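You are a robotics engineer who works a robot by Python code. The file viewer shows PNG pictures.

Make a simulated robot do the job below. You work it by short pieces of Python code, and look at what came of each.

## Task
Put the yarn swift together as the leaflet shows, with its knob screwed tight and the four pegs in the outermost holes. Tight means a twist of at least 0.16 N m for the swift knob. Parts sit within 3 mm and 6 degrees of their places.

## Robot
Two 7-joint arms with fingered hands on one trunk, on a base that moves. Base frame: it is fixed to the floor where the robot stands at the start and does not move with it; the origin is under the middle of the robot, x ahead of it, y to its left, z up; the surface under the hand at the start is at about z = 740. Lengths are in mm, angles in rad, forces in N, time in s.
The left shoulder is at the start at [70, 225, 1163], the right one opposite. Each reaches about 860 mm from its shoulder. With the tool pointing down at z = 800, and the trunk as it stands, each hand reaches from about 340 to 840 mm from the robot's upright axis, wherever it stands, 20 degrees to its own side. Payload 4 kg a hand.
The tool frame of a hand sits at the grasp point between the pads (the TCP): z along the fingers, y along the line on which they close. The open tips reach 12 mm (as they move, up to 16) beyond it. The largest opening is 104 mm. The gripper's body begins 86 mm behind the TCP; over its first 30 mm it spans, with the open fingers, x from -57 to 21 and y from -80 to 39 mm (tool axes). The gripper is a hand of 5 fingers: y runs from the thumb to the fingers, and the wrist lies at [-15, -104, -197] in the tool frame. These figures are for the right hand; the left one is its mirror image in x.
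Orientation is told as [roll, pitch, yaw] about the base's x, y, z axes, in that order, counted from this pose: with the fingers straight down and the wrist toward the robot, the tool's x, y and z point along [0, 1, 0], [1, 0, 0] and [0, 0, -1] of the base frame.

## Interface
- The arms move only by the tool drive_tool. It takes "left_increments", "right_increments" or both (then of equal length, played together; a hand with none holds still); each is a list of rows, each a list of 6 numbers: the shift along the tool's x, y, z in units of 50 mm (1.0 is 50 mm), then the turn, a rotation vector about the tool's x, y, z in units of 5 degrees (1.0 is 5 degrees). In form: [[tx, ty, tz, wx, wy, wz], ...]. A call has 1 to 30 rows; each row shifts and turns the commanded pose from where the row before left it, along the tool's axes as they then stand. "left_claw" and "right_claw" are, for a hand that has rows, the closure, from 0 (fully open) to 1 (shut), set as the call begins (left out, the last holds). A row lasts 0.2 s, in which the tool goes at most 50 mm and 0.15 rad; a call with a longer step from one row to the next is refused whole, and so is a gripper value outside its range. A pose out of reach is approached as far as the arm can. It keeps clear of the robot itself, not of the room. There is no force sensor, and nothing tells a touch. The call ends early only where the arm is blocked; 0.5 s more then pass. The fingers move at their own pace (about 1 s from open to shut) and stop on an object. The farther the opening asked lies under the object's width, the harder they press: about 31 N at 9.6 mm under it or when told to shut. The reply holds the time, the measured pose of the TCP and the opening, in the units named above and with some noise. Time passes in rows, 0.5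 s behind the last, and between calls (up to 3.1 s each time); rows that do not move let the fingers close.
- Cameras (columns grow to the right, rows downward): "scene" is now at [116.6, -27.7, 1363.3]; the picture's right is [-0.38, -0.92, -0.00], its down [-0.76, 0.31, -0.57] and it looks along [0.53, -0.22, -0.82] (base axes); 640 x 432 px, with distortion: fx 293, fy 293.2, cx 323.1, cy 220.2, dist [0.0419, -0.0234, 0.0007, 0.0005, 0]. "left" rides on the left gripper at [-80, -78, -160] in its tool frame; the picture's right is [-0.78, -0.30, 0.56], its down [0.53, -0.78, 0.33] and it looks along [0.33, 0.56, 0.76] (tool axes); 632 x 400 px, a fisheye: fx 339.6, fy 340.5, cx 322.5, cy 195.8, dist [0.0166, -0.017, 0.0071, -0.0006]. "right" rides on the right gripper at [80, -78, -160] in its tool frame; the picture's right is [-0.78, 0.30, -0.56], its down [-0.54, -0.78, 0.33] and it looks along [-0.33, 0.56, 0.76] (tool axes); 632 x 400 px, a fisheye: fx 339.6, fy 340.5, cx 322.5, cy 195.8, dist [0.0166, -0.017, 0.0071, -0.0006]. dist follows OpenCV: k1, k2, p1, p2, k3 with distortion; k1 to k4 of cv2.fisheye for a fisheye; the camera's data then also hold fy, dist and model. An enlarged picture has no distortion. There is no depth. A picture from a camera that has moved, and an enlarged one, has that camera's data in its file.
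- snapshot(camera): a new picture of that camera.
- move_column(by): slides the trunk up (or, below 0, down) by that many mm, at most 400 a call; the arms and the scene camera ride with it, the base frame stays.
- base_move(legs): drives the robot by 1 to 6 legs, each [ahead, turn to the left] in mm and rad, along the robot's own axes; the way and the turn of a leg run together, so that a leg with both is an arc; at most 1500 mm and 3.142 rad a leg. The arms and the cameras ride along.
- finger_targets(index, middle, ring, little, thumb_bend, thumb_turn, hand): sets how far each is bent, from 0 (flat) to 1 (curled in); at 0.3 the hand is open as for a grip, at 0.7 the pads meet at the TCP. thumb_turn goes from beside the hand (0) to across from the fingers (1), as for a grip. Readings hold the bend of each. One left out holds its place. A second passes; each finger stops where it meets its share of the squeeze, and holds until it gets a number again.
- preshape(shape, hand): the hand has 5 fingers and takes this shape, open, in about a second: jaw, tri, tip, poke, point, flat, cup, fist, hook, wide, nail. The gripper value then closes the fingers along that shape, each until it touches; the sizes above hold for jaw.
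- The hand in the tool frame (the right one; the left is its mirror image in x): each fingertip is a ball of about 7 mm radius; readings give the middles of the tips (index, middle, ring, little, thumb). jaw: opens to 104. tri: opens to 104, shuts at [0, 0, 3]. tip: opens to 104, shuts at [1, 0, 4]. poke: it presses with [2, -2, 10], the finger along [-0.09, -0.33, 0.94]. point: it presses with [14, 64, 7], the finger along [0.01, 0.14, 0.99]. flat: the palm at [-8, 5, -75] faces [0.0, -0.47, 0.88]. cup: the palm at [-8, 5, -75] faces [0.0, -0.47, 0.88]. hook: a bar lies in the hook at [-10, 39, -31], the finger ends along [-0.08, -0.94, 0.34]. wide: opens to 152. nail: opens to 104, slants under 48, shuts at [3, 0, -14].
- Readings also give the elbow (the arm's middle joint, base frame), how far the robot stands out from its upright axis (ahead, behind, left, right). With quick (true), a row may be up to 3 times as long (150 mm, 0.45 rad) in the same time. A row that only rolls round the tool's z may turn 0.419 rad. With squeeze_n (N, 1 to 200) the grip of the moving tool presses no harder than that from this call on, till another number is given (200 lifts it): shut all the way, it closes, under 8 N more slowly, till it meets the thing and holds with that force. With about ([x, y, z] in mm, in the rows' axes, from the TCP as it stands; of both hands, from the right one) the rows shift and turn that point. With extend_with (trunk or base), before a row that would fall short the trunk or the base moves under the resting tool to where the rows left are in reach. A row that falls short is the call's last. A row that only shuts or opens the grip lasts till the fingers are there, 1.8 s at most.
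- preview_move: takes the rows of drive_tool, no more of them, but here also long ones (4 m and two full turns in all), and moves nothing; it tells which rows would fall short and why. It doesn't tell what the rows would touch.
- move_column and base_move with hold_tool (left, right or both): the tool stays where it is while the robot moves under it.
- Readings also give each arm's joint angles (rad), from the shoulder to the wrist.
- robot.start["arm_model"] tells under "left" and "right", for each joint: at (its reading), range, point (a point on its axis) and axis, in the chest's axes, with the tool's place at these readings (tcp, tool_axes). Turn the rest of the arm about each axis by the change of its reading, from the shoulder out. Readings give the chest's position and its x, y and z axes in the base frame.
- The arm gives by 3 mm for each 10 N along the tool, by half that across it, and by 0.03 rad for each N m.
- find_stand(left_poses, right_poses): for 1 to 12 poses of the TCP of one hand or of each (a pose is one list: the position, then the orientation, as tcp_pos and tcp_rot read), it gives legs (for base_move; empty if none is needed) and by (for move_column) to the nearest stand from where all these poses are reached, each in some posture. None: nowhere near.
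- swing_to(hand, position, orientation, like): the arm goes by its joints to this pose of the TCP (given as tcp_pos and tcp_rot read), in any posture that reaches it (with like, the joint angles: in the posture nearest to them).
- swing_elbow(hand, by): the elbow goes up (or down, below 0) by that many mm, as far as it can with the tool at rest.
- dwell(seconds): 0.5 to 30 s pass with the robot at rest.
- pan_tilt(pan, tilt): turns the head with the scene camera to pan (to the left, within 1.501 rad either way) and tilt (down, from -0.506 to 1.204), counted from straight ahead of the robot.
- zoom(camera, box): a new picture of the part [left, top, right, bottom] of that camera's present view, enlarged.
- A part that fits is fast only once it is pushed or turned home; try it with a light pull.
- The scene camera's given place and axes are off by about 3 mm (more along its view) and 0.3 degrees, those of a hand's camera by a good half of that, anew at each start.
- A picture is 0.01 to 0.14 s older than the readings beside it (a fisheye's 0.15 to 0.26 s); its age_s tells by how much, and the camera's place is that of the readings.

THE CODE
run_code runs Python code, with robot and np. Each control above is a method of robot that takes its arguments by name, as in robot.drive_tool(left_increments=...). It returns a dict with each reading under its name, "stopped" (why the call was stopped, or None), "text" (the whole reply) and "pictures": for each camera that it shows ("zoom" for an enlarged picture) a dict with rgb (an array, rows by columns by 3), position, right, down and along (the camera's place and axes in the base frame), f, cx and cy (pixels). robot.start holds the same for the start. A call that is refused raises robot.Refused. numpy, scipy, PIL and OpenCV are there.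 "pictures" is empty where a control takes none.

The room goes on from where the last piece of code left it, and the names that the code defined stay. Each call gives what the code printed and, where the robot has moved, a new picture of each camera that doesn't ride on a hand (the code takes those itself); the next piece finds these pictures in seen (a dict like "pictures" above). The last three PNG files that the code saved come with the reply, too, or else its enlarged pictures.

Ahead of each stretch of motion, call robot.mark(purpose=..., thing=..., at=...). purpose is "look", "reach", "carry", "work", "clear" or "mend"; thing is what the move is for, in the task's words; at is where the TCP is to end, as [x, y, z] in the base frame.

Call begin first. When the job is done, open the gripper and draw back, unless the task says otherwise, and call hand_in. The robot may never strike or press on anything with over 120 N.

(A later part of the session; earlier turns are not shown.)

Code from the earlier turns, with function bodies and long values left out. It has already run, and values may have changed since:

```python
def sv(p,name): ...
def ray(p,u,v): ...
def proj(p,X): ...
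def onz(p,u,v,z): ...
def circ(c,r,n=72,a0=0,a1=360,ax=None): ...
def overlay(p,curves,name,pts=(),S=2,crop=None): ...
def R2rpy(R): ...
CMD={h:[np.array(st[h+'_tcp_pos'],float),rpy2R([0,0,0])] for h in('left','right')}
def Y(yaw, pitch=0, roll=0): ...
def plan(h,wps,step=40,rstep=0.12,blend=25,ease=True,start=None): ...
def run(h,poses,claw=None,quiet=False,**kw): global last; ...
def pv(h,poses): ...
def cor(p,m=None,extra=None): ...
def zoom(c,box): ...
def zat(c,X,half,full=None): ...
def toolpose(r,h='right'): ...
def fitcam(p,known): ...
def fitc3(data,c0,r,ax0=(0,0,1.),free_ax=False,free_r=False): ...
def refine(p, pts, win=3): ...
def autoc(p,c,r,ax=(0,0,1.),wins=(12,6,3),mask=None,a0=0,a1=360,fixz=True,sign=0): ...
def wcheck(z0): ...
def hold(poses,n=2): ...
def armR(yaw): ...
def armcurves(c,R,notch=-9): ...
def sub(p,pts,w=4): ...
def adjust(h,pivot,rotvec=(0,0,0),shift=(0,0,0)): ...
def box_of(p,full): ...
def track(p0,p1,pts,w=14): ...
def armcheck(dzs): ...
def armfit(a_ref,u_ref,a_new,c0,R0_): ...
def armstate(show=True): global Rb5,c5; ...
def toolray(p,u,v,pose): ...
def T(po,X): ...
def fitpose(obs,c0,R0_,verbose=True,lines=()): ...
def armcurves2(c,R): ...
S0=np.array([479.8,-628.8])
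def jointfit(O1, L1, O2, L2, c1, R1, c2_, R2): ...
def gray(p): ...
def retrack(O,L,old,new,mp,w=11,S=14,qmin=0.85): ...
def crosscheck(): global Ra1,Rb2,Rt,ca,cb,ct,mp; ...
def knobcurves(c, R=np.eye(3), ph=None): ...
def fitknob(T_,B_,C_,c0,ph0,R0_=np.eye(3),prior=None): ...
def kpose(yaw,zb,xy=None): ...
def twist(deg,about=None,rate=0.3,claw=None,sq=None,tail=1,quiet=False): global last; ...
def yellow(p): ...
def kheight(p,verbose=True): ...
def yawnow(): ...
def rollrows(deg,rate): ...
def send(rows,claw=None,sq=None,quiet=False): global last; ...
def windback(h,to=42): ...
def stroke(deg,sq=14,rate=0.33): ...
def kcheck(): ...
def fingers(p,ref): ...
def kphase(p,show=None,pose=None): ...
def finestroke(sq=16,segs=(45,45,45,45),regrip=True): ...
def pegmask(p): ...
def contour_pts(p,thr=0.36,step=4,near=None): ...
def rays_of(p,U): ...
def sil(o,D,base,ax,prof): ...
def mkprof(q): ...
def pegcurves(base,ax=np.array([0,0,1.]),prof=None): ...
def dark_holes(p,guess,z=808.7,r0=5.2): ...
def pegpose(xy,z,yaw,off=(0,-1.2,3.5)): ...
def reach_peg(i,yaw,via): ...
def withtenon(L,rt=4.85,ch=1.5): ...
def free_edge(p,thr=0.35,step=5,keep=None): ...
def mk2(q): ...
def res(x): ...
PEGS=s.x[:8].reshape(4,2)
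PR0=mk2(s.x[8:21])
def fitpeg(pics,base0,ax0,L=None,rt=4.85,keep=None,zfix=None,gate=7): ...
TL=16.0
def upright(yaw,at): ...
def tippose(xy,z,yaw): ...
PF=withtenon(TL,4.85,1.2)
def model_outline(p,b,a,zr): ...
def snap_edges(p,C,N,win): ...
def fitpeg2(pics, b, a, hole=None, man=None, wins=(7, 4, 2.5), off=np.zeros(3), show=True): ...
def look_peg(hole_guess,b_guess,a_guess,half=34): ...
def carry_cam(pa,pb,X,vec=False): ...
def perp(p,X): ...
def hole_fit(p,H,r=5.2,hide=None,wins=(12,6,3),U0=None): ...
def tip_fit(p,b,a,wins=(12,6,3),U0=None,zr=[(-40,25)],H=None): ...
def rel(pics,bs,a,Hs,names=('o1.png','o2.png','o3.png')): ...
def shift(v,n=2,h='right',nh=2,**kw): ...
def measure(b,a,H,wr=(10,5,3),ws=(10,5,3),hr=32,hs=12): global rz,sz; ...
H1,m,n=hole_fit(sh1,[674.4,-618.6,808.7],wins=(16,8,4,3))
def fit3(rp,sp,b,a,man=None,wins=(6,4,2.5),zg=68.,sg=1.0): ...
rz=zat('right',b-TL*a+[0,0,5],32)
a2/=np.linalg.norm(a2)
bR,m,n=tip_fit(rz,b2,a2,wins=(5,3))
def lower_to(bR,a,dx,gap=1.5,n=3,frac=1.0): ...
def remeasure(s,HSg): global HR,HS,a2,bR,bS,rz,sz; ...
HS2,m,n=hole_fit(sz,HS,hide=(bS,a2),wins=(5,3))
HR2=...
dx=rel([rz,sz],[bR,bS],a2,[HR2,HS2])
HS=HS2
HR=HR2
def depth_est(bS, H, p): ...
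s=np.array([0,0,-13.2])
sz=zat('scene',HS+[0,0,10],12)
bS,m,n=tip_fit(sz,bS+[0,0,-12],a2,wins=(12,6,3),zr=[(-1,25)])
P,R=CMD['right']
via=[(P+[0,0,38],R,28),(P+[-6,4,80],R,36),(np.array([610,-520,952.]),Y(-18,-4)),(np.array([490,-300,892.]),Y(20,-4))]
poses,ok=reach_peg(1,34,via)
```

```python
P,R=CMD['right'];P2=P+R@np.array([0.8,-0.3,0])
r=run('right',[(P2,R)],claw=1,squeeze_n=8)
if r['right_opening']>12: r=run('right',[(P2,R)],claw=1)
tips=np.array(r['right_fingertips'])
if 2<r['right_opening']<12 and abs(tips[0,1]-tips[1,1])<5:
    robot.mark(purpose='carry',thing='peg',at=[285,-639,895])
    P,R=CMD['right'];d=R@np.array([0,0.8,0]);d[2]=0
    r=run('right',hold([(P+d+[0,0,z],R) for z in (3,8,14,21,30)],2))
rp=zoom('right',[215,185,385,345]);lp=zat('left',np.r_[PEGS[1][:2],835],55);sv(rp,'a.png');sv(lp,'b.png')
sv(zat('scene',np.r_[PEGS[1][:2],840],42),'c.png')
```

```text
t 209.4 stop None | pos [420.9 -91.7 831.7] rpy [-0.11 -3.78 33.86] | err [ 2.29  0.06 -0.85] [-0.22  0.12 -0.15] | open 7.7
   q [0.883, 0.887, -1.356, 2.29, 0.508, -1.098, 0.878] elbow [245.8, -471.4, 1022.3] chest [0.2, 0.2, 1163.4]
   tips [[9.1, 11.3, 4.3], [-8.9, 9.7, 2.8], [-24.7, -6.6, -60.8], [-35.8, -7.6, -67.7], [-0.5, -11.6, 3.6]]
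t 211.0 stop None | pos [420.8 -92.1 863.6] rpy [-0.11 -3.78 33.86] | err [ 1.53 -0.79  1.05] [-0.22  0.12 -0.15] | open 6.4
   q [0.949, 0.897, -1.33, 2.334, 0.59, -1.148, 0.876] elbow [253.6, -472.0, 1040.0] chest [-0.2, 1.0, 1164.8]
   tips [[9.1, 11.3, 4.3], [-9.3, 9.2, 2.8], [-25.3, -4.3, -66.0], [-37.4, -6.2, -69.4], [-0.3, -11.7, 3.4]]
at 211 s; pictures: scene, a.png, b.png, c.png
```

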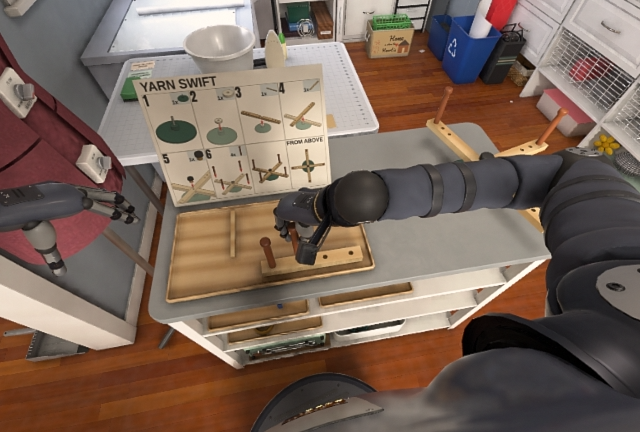

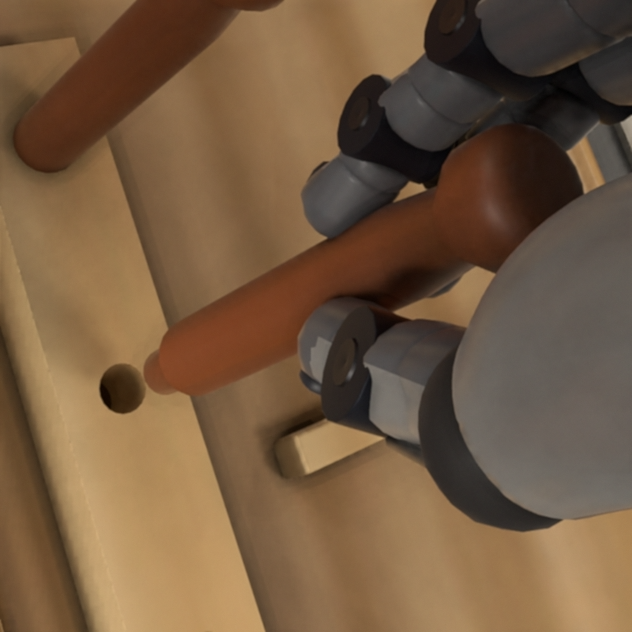

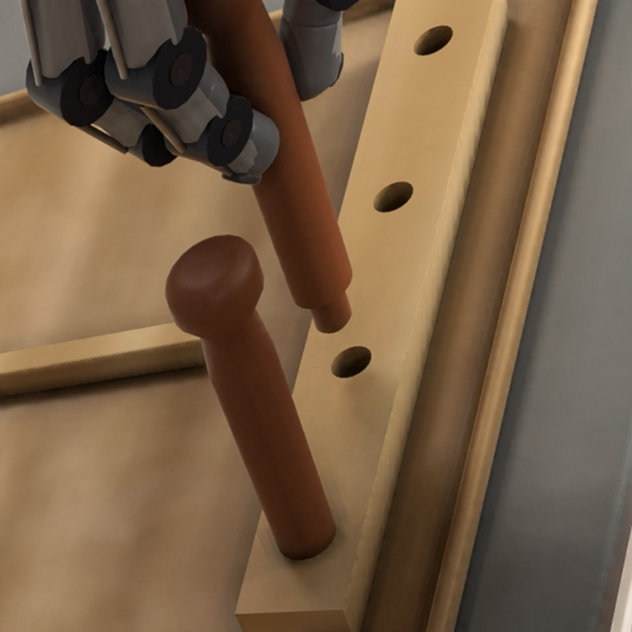

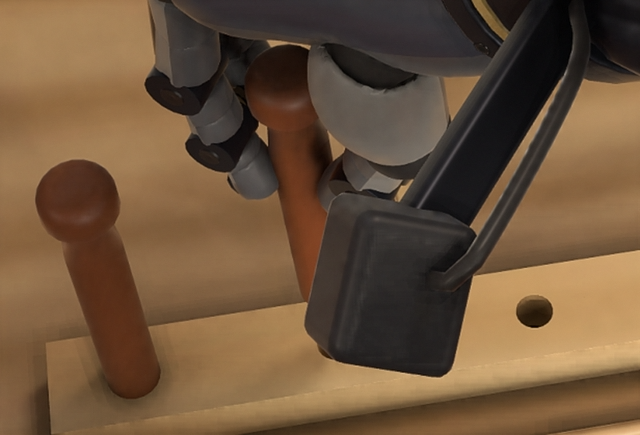

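```python
Pm,Rm=toolpose(r)
a=np.array([0,0,1.]);b=np.r_[PEGS[1][:2],764.8+31]
man=[[(144,370),(150,353),(155,391),(159,355),(166,332),(172,385),(195,394),(240,378),(290,355),(240,288),(320,243),(450,155),(480,130),(515,125),(560,150),(580,180)],
     [(313,322),(330,333),(350,318),(294,300),(352,275),(275,245),(260,200),(335,215),(315,150)]]
b,a,bs=fit3(rp,lp,b,a,man,wins=(4,2.5),sg=4)
tipt=Rm.T@(b-TL*a-Pm);at=Rm.T@a;print(tipt,at)
s_=zat('scene',np.array([674,-620,860.]),30)
overlay(cor(s_),pegcurves(np.r_[H1[:2],808.7],np.array([0,0,1.]),PR0),'c.png',S=1)
H2=np.r_[2*np.array(S0[:2])-H1[:2],808.7];print(H2)
for yaw in (-20,-35,-50):
    Pt,Rt=tippose(H2,808.7+7,yaw)
    P,R=CMD['right']
    wp=[(P+[2,-16,20],R,22),(np.array([412,-230,905.]),Y(22,-4)),(np.array([335,-480,928.]),Y(yaw+16,-4)),(Pt+[4,10,20],Rt,32),(Pt,Rt,13)]
    poses=plan('right',wp,step=44,rstep=0.13,blend=22)
    print(yaw,Pt,len(poses),pv('right',poses+[(Pt-[0,0,26],Rt)])[:200])
```

```text
tip [420.25 -93.21 782.17] axis [0.03 0.02 1.  ] tilt 2.0 sh [-1.14  0.25 -0.45] grip moved [3.94 1.49 2.32] med 0.34
[-0.45 -6.44 81.18] [ 0.    0.1  -0.99]
[ 285.59 -637.69  808.7 ]
-20 [ 284.06 -636.84  897.12] 18 every row is in reach
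right fingertips at the last pose, as now bent (base frame): [[298.0, -633.0, 870.0], [290.0, -649.0, 870.0], [266.0, -657.0, 939.0], [260.0, -668.0, 942.0], [274.0, -633.0, 869.
-35 [ 284.33 -636.47  897.12] 18 every row is in reach
right fingertips at the last pose, as now bent (base frame): [[299.0, -636.0, 871.0], [287.0, -650.0, 870.0], [262.0, -651.0, 939.0], [253.0, -660.0, 942.0], [275.0, -630.0, 869.
-50 [ 284.68 -636.19  897.12] 20 every row is in reach
right fingertips at the last pose, as now bent (base frame): [[300.0, -640.0, 870.0], [284.0, -650.0, 870.0], [259.0, -645.0, 938.0], [249.0, -651.0, 942.0], [278.0, -628.0, 869.
at 211 s; pictures: scene, o1.png, o2.png, c.png
```

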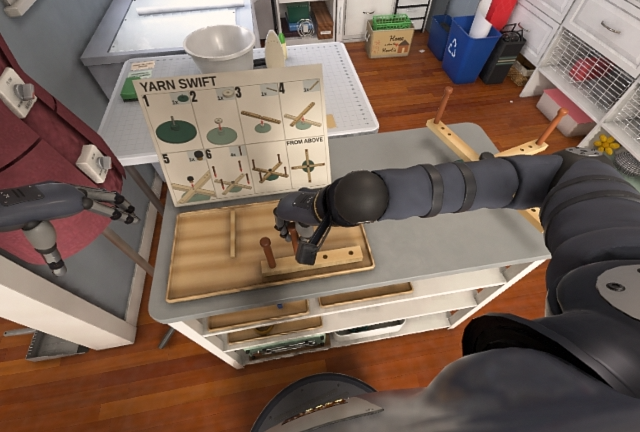

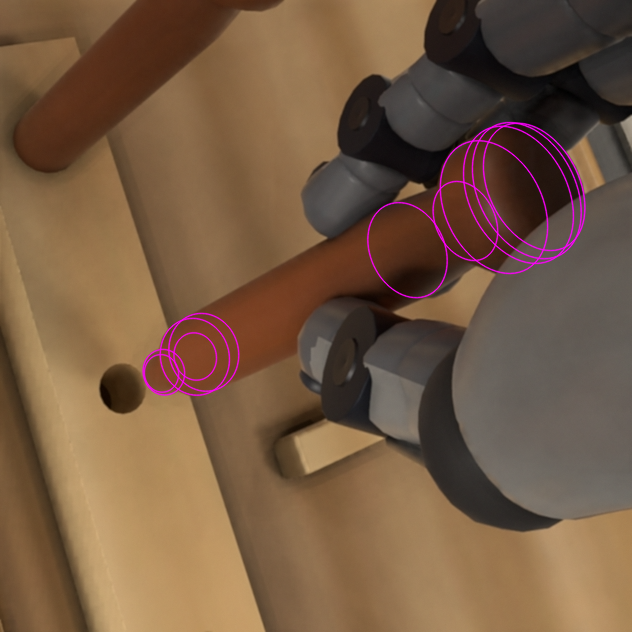

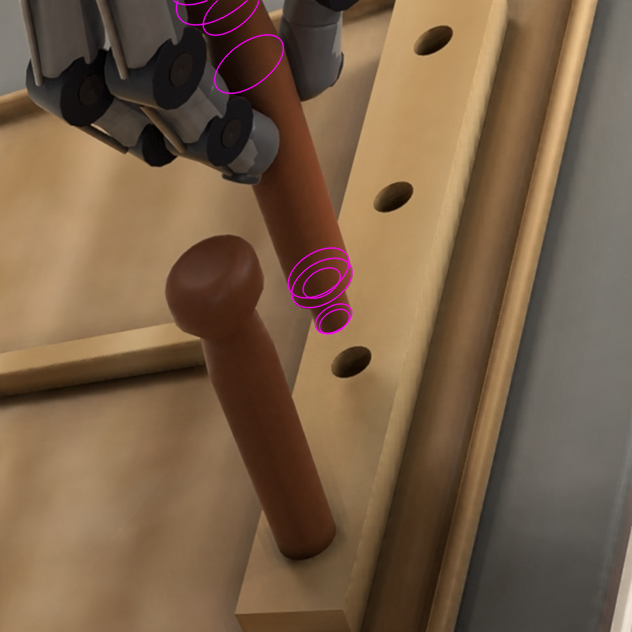

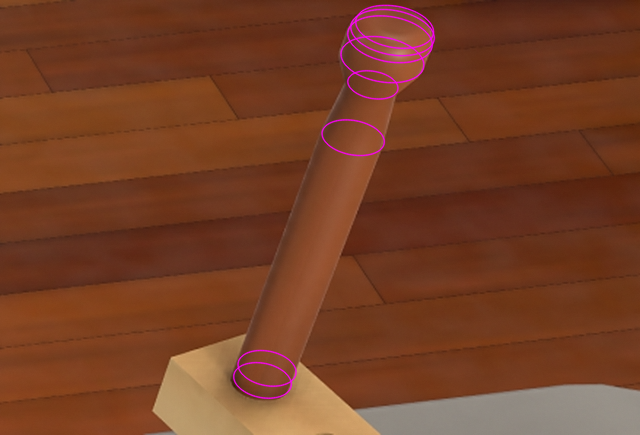

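```python
yaw=-32;Pt,Rt=tippose(H2,808.7+7,yaw);P,R=CMD['right']
wp=[(P+[2,-16,20],R,22),(np.array([412,-230,905.]),Y(22,-4)),(np.array([335,-480,928.]),Y(yaw+16,-4)),(Pt+[4,10,20],Rt,32),(Pt,Rt,13)]
poses=plan('right',wp,step=44,rstep=0.13,blend=22)
robot.mark(purpose='carry',thing='peg',at=Pt.round().tolist())
rp_old=rp
r=run('right',hold(poses,2))
rp=zoom('right',[215,185,385,345]);sp=zat('scene',H2+[0,0,55],42)
b,a=carry_cam(rp_old,rp,b),carry_cam(rp_old,rp,a,True);a/=np.linalg.norm(a);print(b-TL*a,a)
overlay(cor(rp),pegcurves(b,a,PF)+[circ(H2,5.2)],'a.png',S=1);overlay(cor(sp),pegcurves(b,a,PF)+[circ(H2,5.2)],'b.png',S=1)
```

```text
t 215.2 stop None | pos [ 283.9 -635.7  898.1] rpy [ -0.11  -5.96 -31.91] | err [-0.37  0.84  0.98] [-0.32 -0.05  0.07] | open 6.8
   q [0.955, 2.176, -1.599, 1.995, 0.871, -0.312, 1.037] elbow [-69.8, -508.0, 1264.7] chest [0.3, 0.6, 1166.8]
   tips [[9.1, 11.3, 4.3], [-9.6, 8.3, 2.4], [-25.3, -4.3, -66.0], [-37.4, -6.2, -69.4], [-0.3, -11.7, 3.4]]
[ 285.03 -638.26  816.78] [-0.  0.  1.]
at 215 s; pictures: scene, a.png, b.png
```

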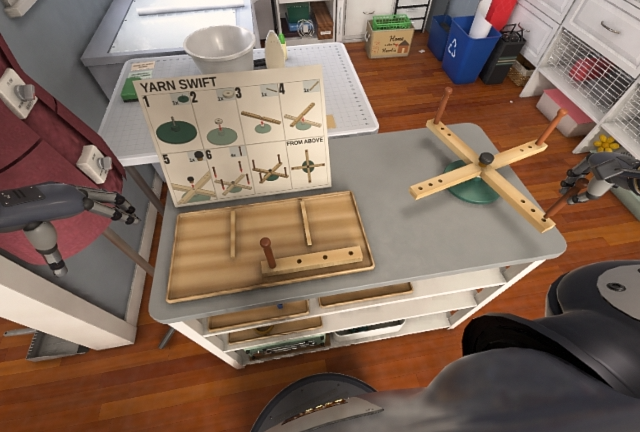

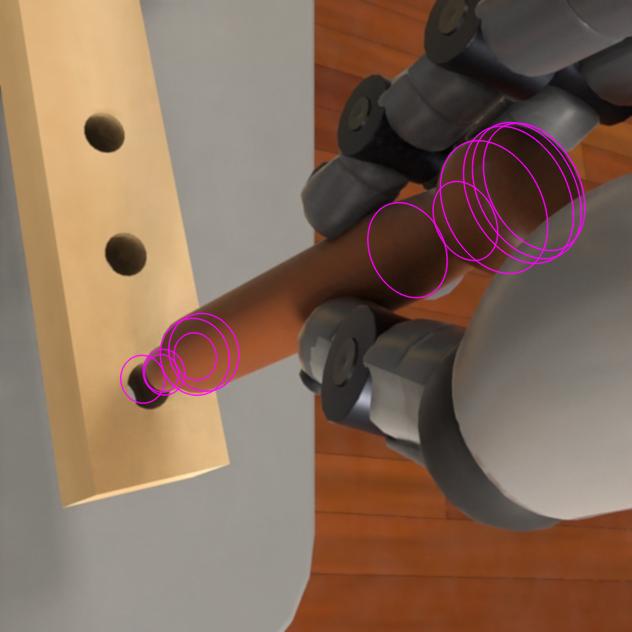

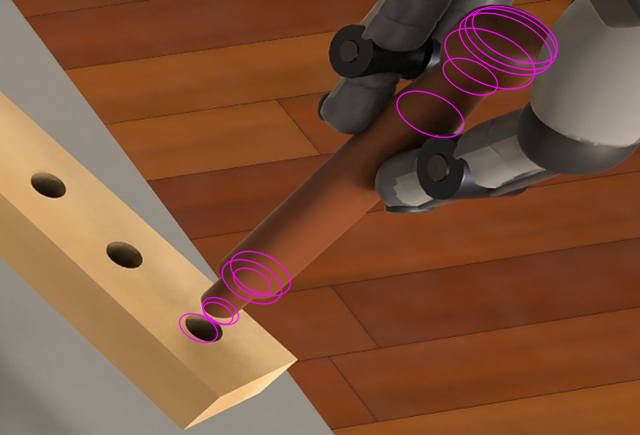

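```python
b,a,bs=fit3(rp,sp,b,a,None,wins=(6,4,2.5))
def full_measure(rp,sp,b,a,bs,uvR,uvS):
    global rz,sz,bR,a2,bS,HS,HR,dx
    HRg=onz(cor(rp),*uvR,808.7);HSg=onz(cor(sp),*uvS,808.7)
    sz=zat('scene',HSg+[0,0,10],14)
    bS,m,n=tip_fit(sz,bs,a,wins=(10,5,3));print('bS',bS,round(m,2),n)
    HS,m,n=hole_fit(sz,HSg,hide=(bS,a),wins=(8,4,3));print('HS',HS,round(m,2),n)
    rz=zat('right',b-TL*a+[0,0,5],32)
    b2=carry_cam(rp,rz,b);a2=carry_cam(rp,rz,a,True);a2/=np.linalg.norm(a2)
    bR,m,n=tip_fit(rz,b2,a2,wins=(5,3));print('bR',bR,round(m,2),n)
    Hc=carry_cam(rp,rz,HRg);Hc=onz(cor(rz),*proj(cor(rz),Hc).ravel(),808.7)
    HR,m,n=hole_fit(rz,Hc,hide=(bR,a2),wins=(6,4,3));print('HR',HR,round(m,2),n)
    dx=rel([rz,sz],[bR,bS],a2,[HR,HS],names=('a.png','b.png'))
full_measure(rp,sp,b,a,bs,(148.5,385.5),(204,329))
```

```text
tip [ 285.55 -638.33  817.59] axis [-0.01  0.01  1.  ] tilt 1.1 sh [ 0.91 -0.02  0.31] grip moved [-0.38  0.93  0.8 ] med 0.27
bS [ 286.28 -638.07  833.84] 0.05 155
HS [ 285.07 -639.36  808.7 ] 0.07 65
bR [ 285.34 -638.08  833.58] 0.04 168
HR [ 284.05 -639.07  808.7 ] 0.03 45
tip-hole [1.48 0.74 8.86] res [-0. -0.  0.  0.]
at 215 s; pictures: o2.png, a.png, b.png
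```

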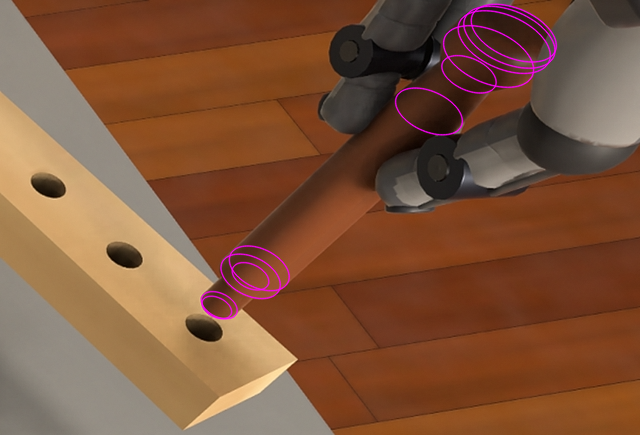

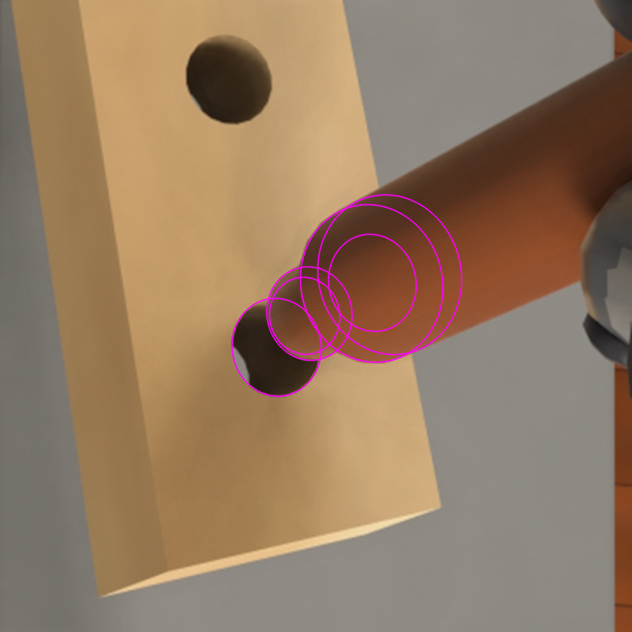

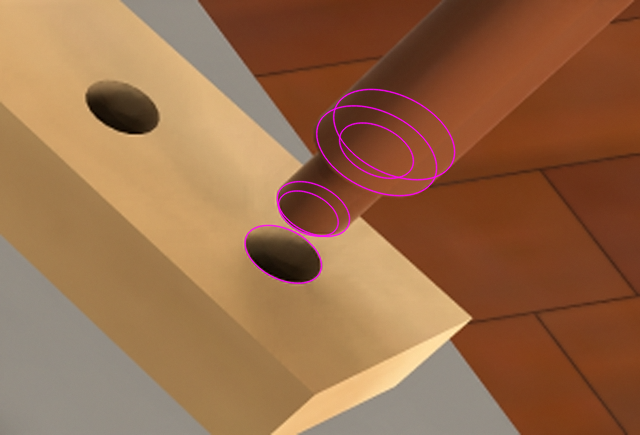

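```python
robot.mark(purpose='work',thing='peg',at=(CMD['right'][0]+[-1,-1,-25]).round().tolist())
r,s,rv=lower_to(bR,a2,dx,gap=2.0,frac=0.8)
remeasure(s,HS)
HS2,m,n=hole_fit(sz,HS,hide=(bS,a2),wins=(5,3));print(HS2,m,n)
d_,E_=perp(rz,HR);g=bR-TL*a2-[0,0,2.0];g=onz(cor(rz),*proj(cor(rz),g).ravel(),808.7)
HR2,m,n=hole_fit(rz,g,hide=(bR,a2),wins=(14,8,4,3));print(HR2,m,n)
dx=rel([rz,sz],[bR,bS],a2,[HR2,HS2])
```

```text
t 216.4 stop None | pos [ 283.  -638.5  891.4] rpy [  0.17  -4.98 -31.91] | err [-0.53 -0.29  1.11] [-0.22  0.09  0.1 ] | open 8.1
   q [0.918, 2.161, -1.592, 1.972, 0.904, -0.293, 1.023] elbow [-62.9, -509.8, 1269.3] chest [0.3, 0.6, 1166.8]
   tips [[9.0, 10.3, 4.0], [-9.6, 8.3, 2.4], [-25.3, -4.3, -66.0], [-37.4, -6.2, -69.4], [-0.3, -11.7, 3.4]]
bR [ 284.71 -638.3   825.84] 0.1 53
bS [ 283.35 -639.79  827.65] 0.11 142
[ 284.98 -639.41  808.7 ] 0.03613338406454414 44
[ 285.32 -637.53  808.7 ] 0.03420094573179444 35
tip-hole [-1.41  0.27  3.47] res [ 0.42  0.03 -0.42 -0.02]
at 216 s; pictures: scene, c.png, o1.png, o2.png
```

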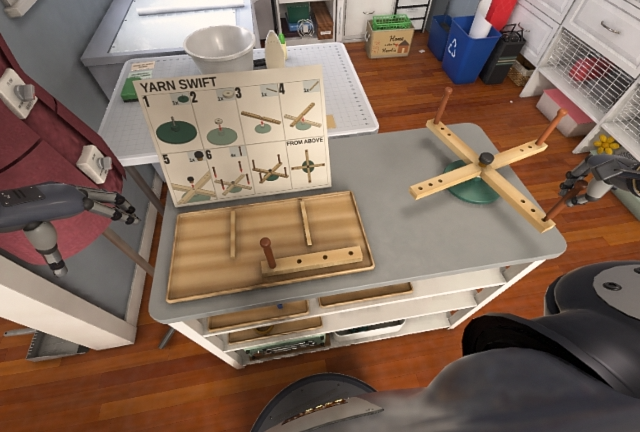

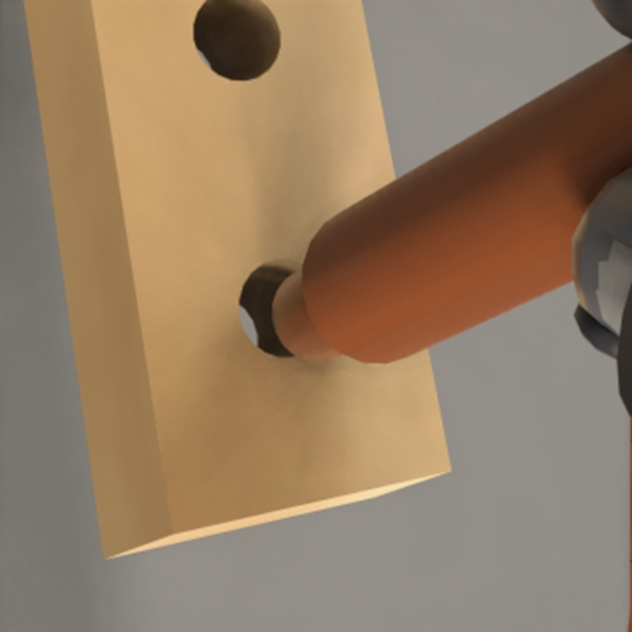

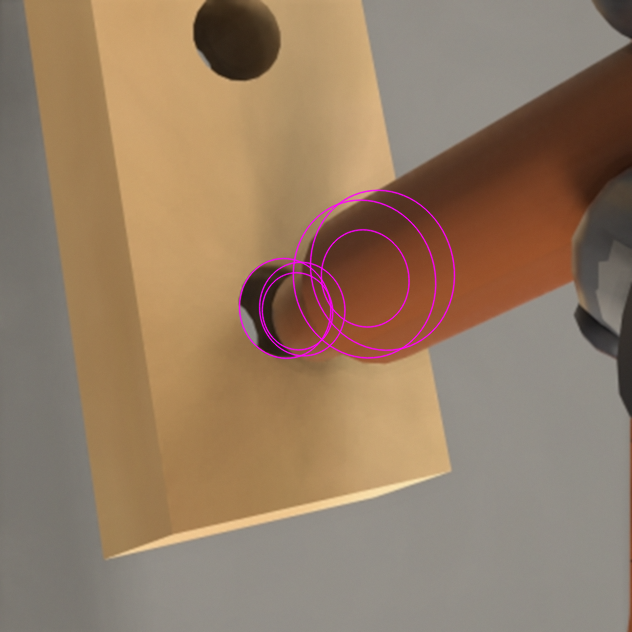

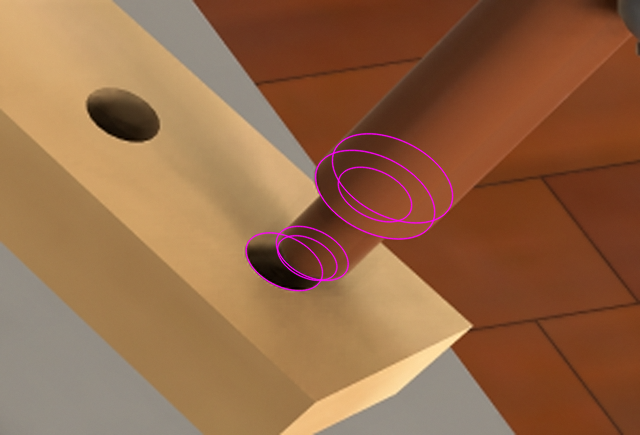

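```python
bR,m,n=tip_fit(rz,bR,a2,wins=(4,3),U0=[(272,312),(280,288),(280,340),(303,280),(310,240),(330,218),(360,360),(385,363),(480,323),(450,145)]);print(bR,m,n)
HR2,m,n=hole_fit(rz,HR2,hide=(bR,a2),wins=(4,3),U0=[(239,305),(248,275),(275,262),(250,338),(270,354),(288,358)]);print(HR2,m,n)
dx=rel([rz,sz],[bR,bS],a2,[HR2,HS2]);print(a2)
```

```text
[ 284.14 -639.17  826.2 ] 0.11896511031044704 163
[ 285.32 -637.53  808.7 ] 0.03393361852942167 39
tip-hole [-1.34 -1.38  2.05] res [ 0.05  0.   -0.05 -0.  ]
[0. 0. 1.]
at 216 s; pictures: o1.png, o2.png
```

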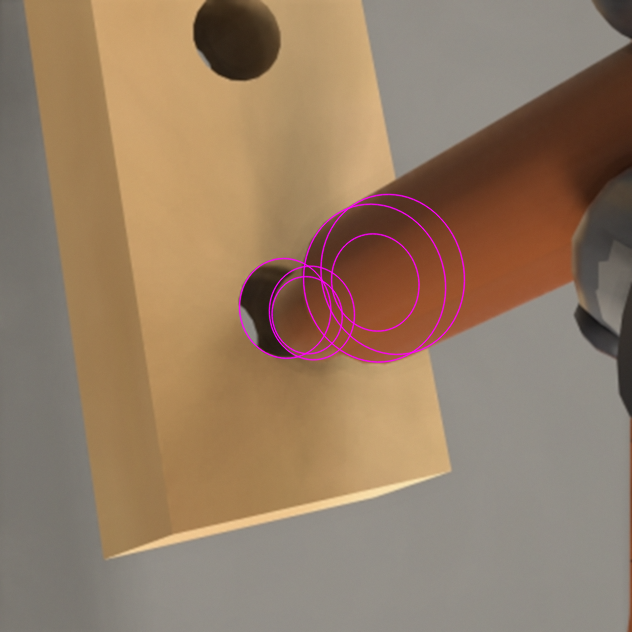

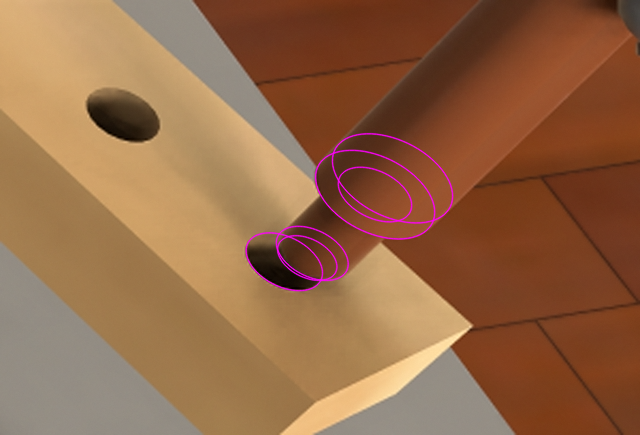

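```python
HS=HS2;HR=HR2;P,R=CMD['right']
s=np.array([1.3,1.35,-3.8]);r=run('right',hold([(P+[1.3,1.35,-0.4],R),(P+[1.3,1.35,-1.8],R),(P+s,R)],2))
sz=zat('scene',HS+[0,0,10],14)
bS,m,n=tip_fit(sz,bS+s,a2,wins=(12,6,3),zr=[(-10,25)]);print(bS,m,n,depth_est(bS,HS,sz))
sv(sz,'a.png');sv(zat('right',HR+[0,0,5],32),'b.png')
```

```text
t 217.5 stop None | pos [ 286.  -637.2  887.6] rpy [  0.17  -4.98 -31.91] | err [ 1.17 -0.34  1.11] [-0.22  0.09  0.1 ] | open 6.8
   q [0.939, 2.149, -1.607, 1.97, 0.883, -0.304, 1.035] elbow [-64.8, -513.6, 1260.9] chest [0.3, 0.6, 1166.8]
   tips [[9.0, 10.3, 4.0], [-8.1, 10.5, 4.7], [-25.3, -4.3, -66.0], [-37.4, -6.2, -69.4], [-0.3, -11.7, 3.4]]
[ 284.57 -639.1   824.56] 0.10087902051469577 20 (np.float64(15.510755394324315), np.float64(0.3187888486865789))
at 218 s; pictures: scene, a.png, b.png
```

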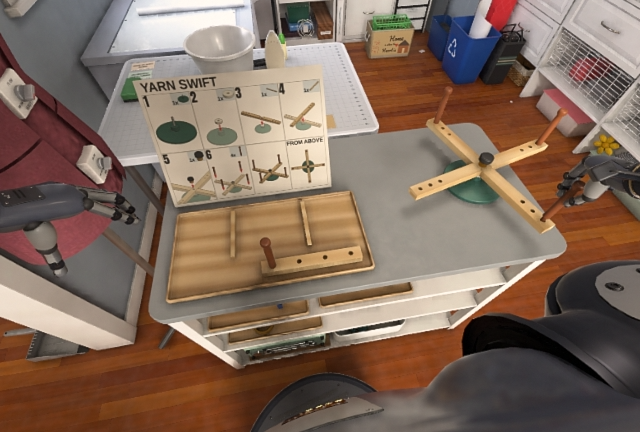

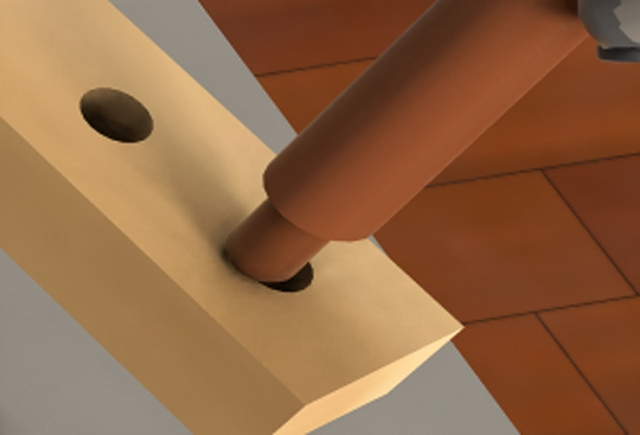

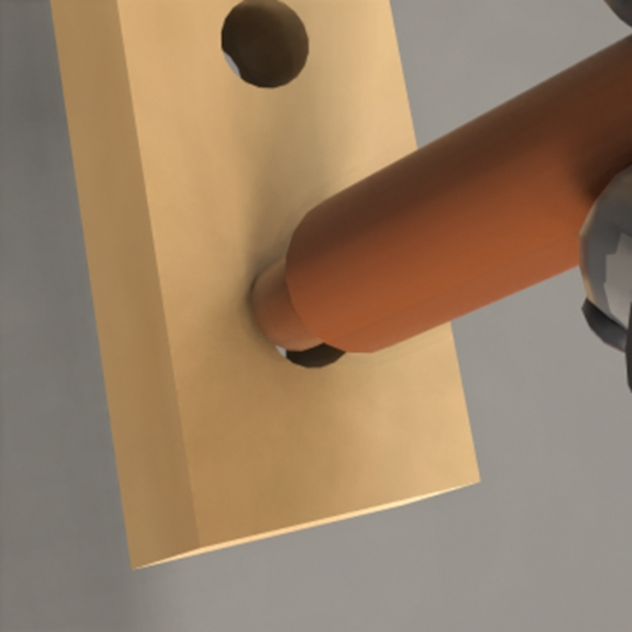

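```python
rz=zat('right',HR+[0,0,5],32)
bR,m,n=tip_fit(rz,bR+s,a2,wins=(4,3),U0=[(252,297),(262,272),(265,333),(285,348),(286,268),(295,228),(315,206),(350,351),(375,351),(460,318),(420,147)]);print(bR,m,n)
HR2,m,n=hole_fit(rz,HR,hide=(bR,a2),wins=(4,3),U0=[(277,350),(295,364),(315,367),(335,360),(346,351)]);print(HR2,m,n)
bS,m,n=tip_fit(sz,bS,a2,wins=(4,3),U0=[(224,245),(240,270),(270,282),(295,274),(263,180),(275,155),(360,240),(385,225),(480,130),(350,82)]);print(bS,m,n)
HS2,m,n=hole_fit(sz,HS,hide=(bS,a2),wins=(4,3),U0=[(262,285),(290,292),(308,286),(314,273),(308,262)]);print(HS2,m,n)
dx=rel([rz,sz],[bR,bS],a2,[HR2,HS2]);print(a2)
```

```text
[ 286.5  -637.01  822.14] 0.026850450612264393 166
[ 284.72 -638.1   808.7 ] 0.02677324035678108 15
[ 286.31 -637.    822.74] 0.0741443433319823 152
[ 284.31 -637.04  808.7 ] 0.006947024031543236 23
tip-hole [1.32 2.43 0.24] res [ 0.01  0.   -0.01 -0.  ]
[0. 0. 1.]
at 218 s; pictures: o1.png, o2.png
```

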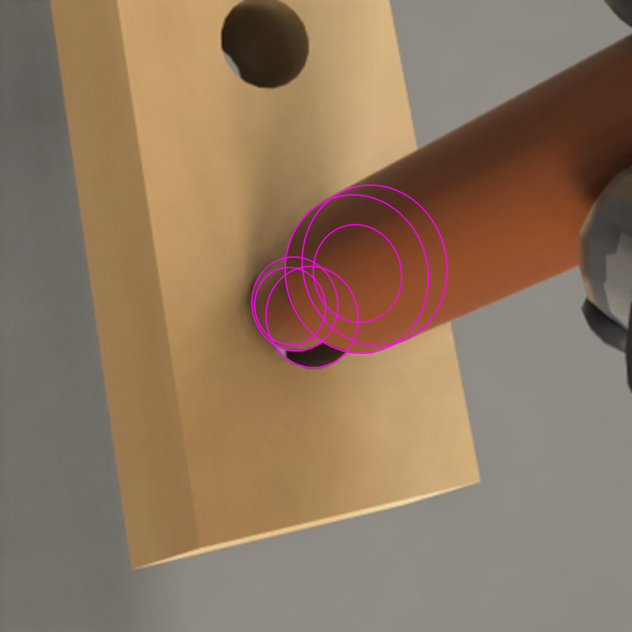

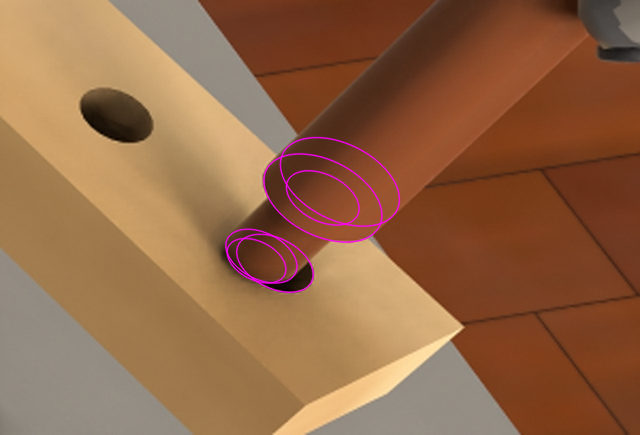

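```python
P,R=CMD['right'];s=np.array([-0.8,-1.6,1.8])
r=run('right',hold([(P+[0,0,1.8],R),(P+s,R)],2))
HR=HR2
old=rz;rz=zat('right',HR+[0,0,5],32);sz=zat('scene',HS+[0,0,10],14);sv(rz,'a.png');sv(sz,'b.png')
```

```text
t 218.5 stop None | pos [ 285.7 -638.1  890.3] rpy [  0.17  -4.98 -31.91] | err [1.67 0.36 2.01] [-0.22  0.09  0.1 ] | open 6.7
   q [0.922, 2.154, -1.593, 1.967, 0.901, -0.295, 1.025] elbow [-64.2, -509.5, 1265.3] chest [0.3, 0.5, 1166.8]
   tips [[9.0, 10.3, 4.0], [-8.1, 10.5, 4.7], [-25.3, -4.3, -66.0], [-37.4, -6.2, -69.4], [-0.3, -11.7, 3.4]]
at 219 s; pictures: scene, a.png, b.png
```

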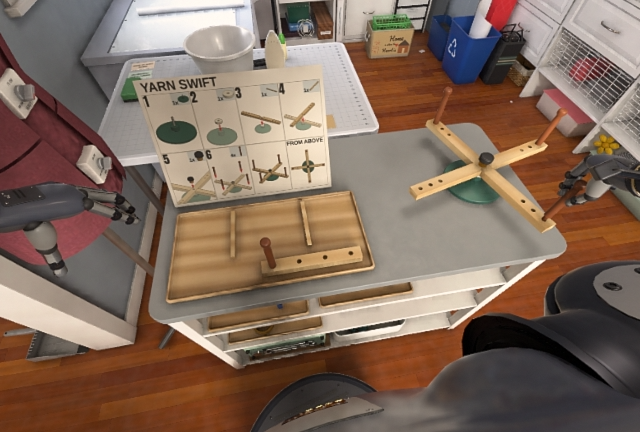

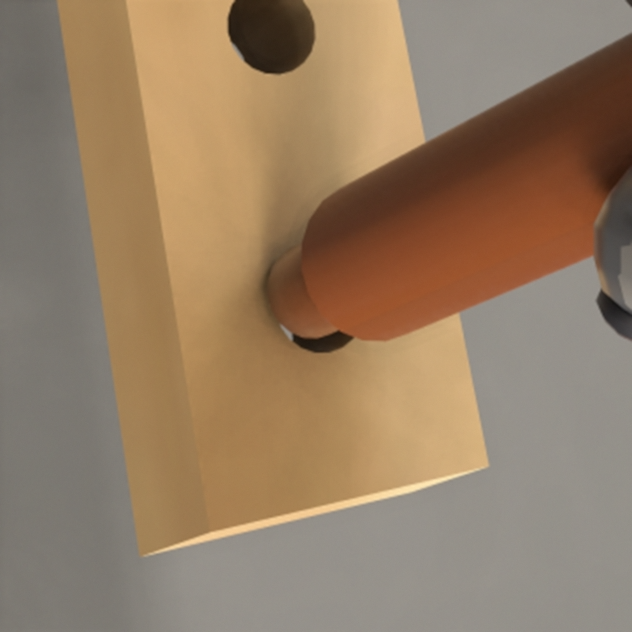

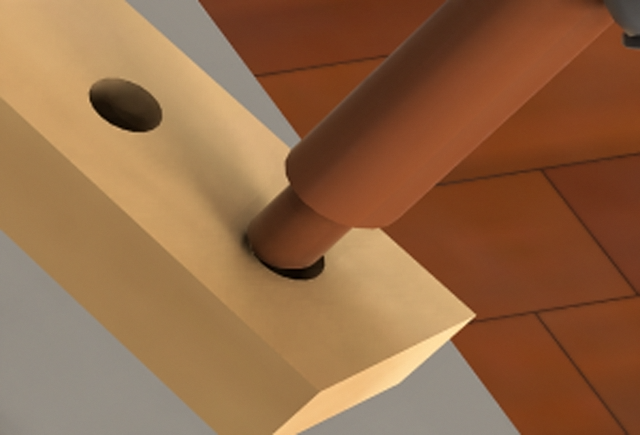

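```python
bR,m,n=tip_fit(rz,bR+s,a2,wins=(4,3),U0=[(268,285),(278,260),(281,321),(301,336),(302,256),(311,216),(331,194),(366,339),(391,339),(476,306),(436,135)]);print(bR,m,n)
HR2,m,n=hole_fit(rz,HR,hide=(bR,a2),wins=(4,3),U0=[(280,326),(295,344),(320,352),(342,347),(354,337)]);print(HR2,m,n)
bS,m,n=tip_fit(sz,bS,a2,wins=(4,3),U0=[(247,232),(262,257),(292,269),(318,261),(286,167),(298,142),(383,227),(408,212),(503,117),(373,69)]);print(bS,m,n)
HS2,m,n=hole_fit(sz,HS,hide=(bS,a2),wins=(4,3),U0=[(262,265),(280,276),(303,280),(320,274),(325,262)]);print(HS2,m,n)
dx=rel([rz,sz],[bR,bS],a2,[HR2,HS2]);print(a2)
```

```text
[ 286.9  -638.48  824.06] 0.04808468518294695 165
[ 285.79 -639.72  808.7 ] 0.0232862268504217 14
[ 285.7  -637.73  823.36] 0.09249315455321036 130
[ 285.3  -640.18  808.7 ] 0.011546685280426239 12
tip-hole [ 1.39 -0.44 -4.01] res [ 0.21  0.02 -0.21 -0.01]
[0. 0. 1.]
at 219 s; pictures: o1.png, o2.png
```

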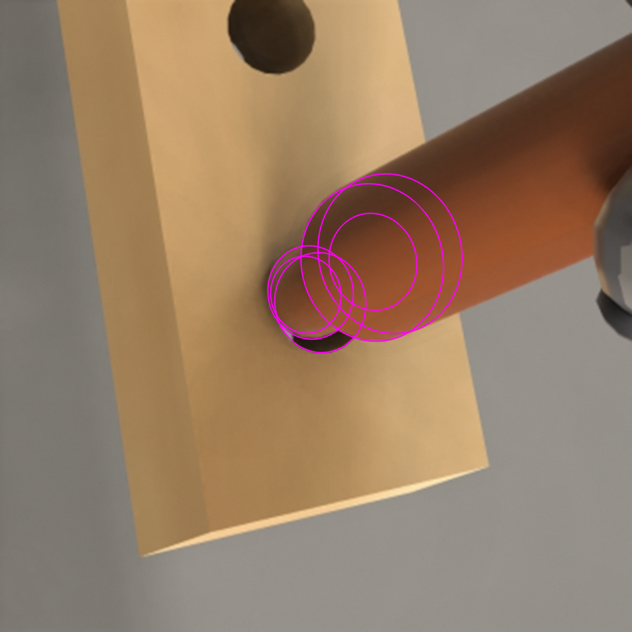

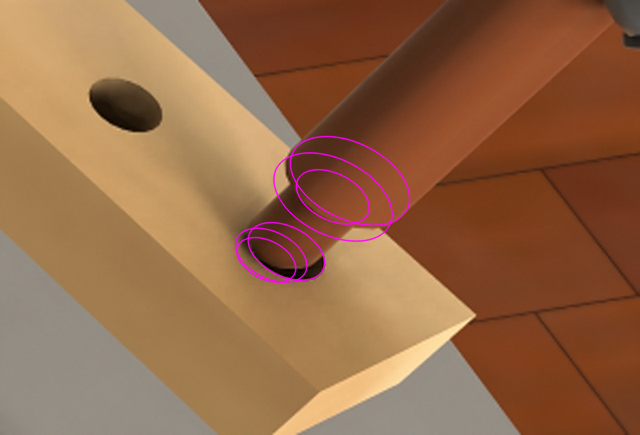

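```python
def start_from(p,b,a,uv_tip):
    # put the model's tip centre on the pixel given
    o,d=ray(cor(p),*uv_tip);tp=b-TL*a;return o+d*((tp-o)@d)+TL*a
bS=start_from(sz,bS,a2,(279,243))
bS,m,n=tip_fit(sz,bS,a2,wins=(6,4,3));print(bS,m,n)
HS2,m,n=hole_fit(sz,HS2,hide=(bS,a2),wins=(4,3));print(HS2,m,n)
dx=rel([rz,sz],[bR,bS],a2,[HR2,HS2])
```

```text
[ 286.17 -639.17  825.07] 0.11009604085471204 153
[ 285.32 -640.28  808.7 ] 0.020092770186814768 23
tip-hole [0.66 2.14 1.29] res [ 0.12  0.01 -0.12 -0.01]
at 219 s; pictures: o1.png, o2.png
```

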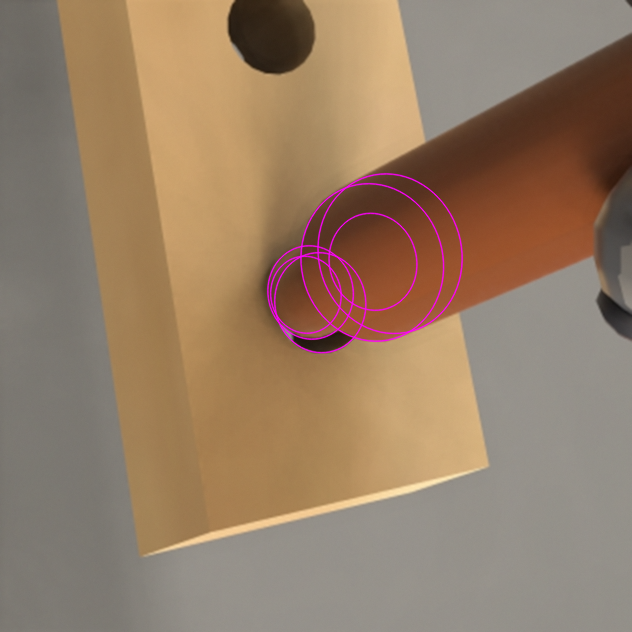

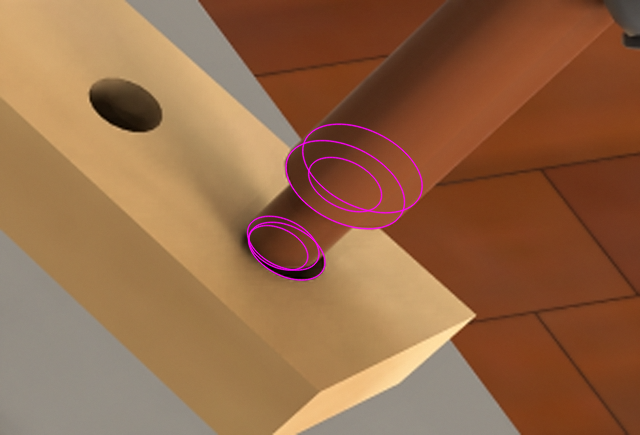

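```python
P,R=CMD['right'];s=np.array([-0.6,-1.8,-0.4])
r=run('right',hold([(P+s,R)],2))
HR=HR2;HS=HS2
old=rz;rz=zat('right',HR+[0,0,5],32);sz=zat('scene',HS+[0,0,10],14);sv(rz,'a.png');sv(sz,'b.png')
```

```text
t 219.2 stop None | pos [ 285.2 -640.6  891.3] rpy [  0.17  -4.98 -31.91] | err [ 1.77 -0.34  3.41] [-0.22  0.09  0.1 ] | open 7.2
   q [0.915, 2.152, -1.592, 1.962, 0.906, -0.286, 1.021] elbow [-60.4, -512.1, 1267.6] chest [0.3, 0.5, 1166.8]
   tips [[9.0, 10.3, 4.0], [-7.9, 9.9, 2.4], [-25.3, -4.3, -66.0], [-37.4, -6.2, -69.4], [-0.3, -11.7, 3.4]]
at 219 s; pictures: scene, a.png, b.png
```

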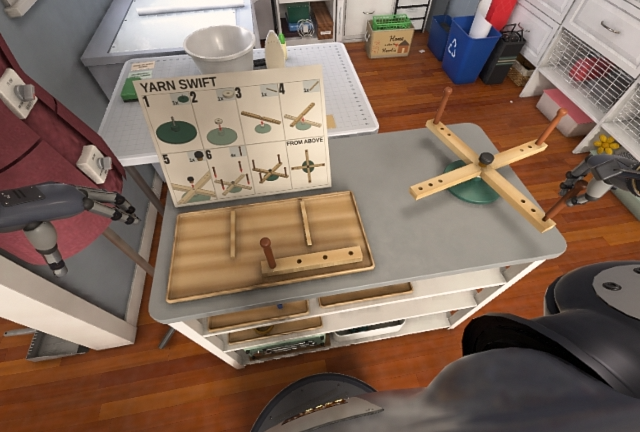

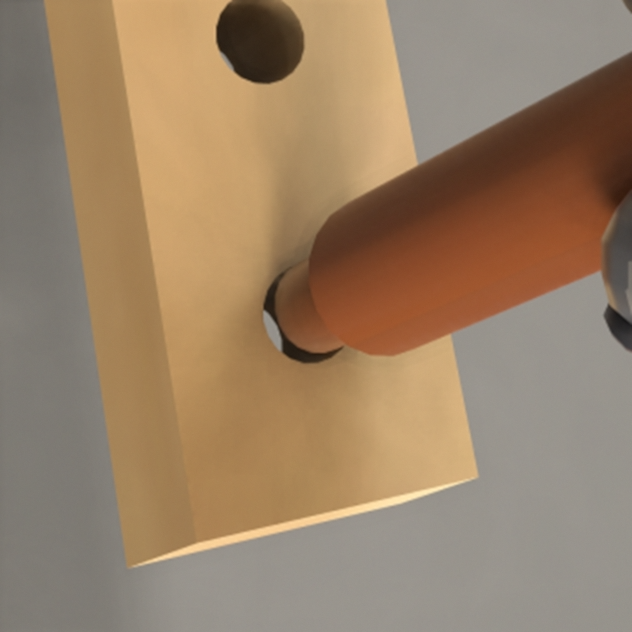

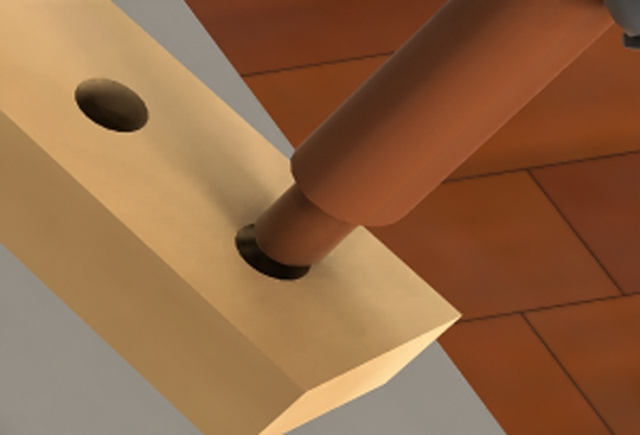

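```python
bS=start_from(sz,bS,a2,(287,240));bS,m,n=tip_fit(sz,bS,a2,wins=(6,4,3));print(bS,m,n)
HS2,m,n=hole_fit(sz,onz(cor(sz),272,251,808.7),hide=(bS,a2),wins=(6,4,3));print(HS2,m,n)
bR=start_from(rz,bR,a2,(312,308));bR,m,n=tip_fit(rz,bR,a2,wins=(6,4,3));print(bR,m,n)
HR2,m,n=hole_fit(rz,onz(cor(rz),309,313,808.7),hide=(bR,a2),wins=(6,4,3));print(HR2,m,n)
dx=rel([rz,sz],[bR,bS],a2,[HR2,HS2])
```

```text
[ 284.98 -640.8   826.5 ] 0.06165072759067166 155
[ 285.21 -640.32  808.7 ] 0.0005639477781249624 41
[ 286.07 -640.12  824.73] 0.047282660373911094 166
[ 285.72 -639.69  808.7 ] 0.024763253017551 29
tip-hole [-0.4   0.97  3.08] res [ 0.25  0.02 -0.25 -0.01]
at 219 s; pictures: o1.png, o2.png
```

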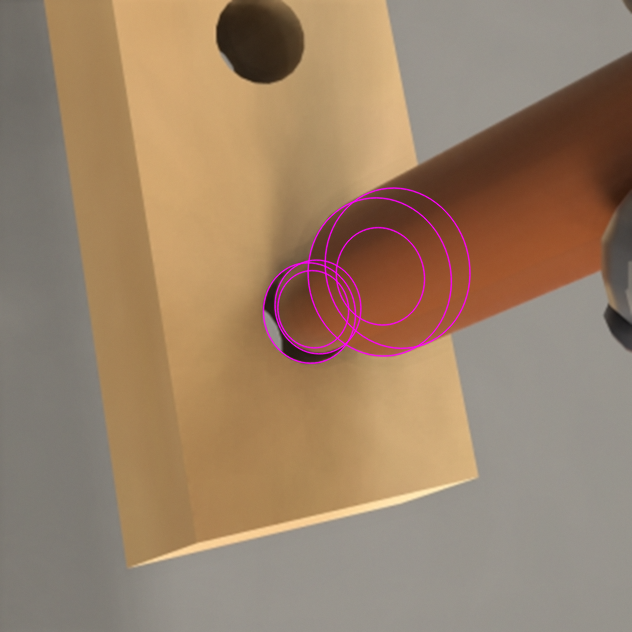

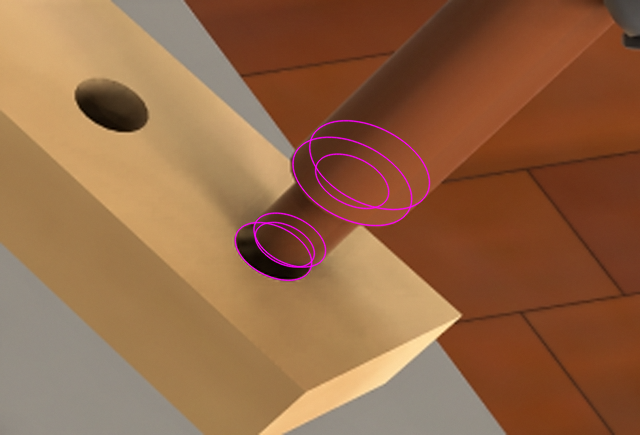

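```python
HR=HR2;HS=HS2
s=np.array([0,-0.5,-5.0]);r=shift(s,n=3,nh=1)
sz=zat('scene',HS+[0,0,10],14);sv(sz,'a.png');sv(zat('right',HR+[0,0,5],32),'b.png')
```

```text
t 220.1 stop None | pos [ 282.2 -641.2  886.1] rpy [  0.17  -4.98 -31.91] | err [-1.23 -0.44  3.21] [-0.22  0.09  0.1 ] | open 7.3
   q [0.934, 2.143, -1.618, 1.951, 0.885, -0.283, 1.03] elbow [-60.5, -514.3, 1263.2] chest [0.4, 0.5, 1166.8]
   tips [[9.0, 10.3, 4.0], [-7.9, 9.9, 2.4], [-25.3, -4.3, -66.0], [-37.4, -6.2, -69.4], [-0.3, -11.7, 3.4]]
at 220 s; pictures: scene, a.png, b.png
```

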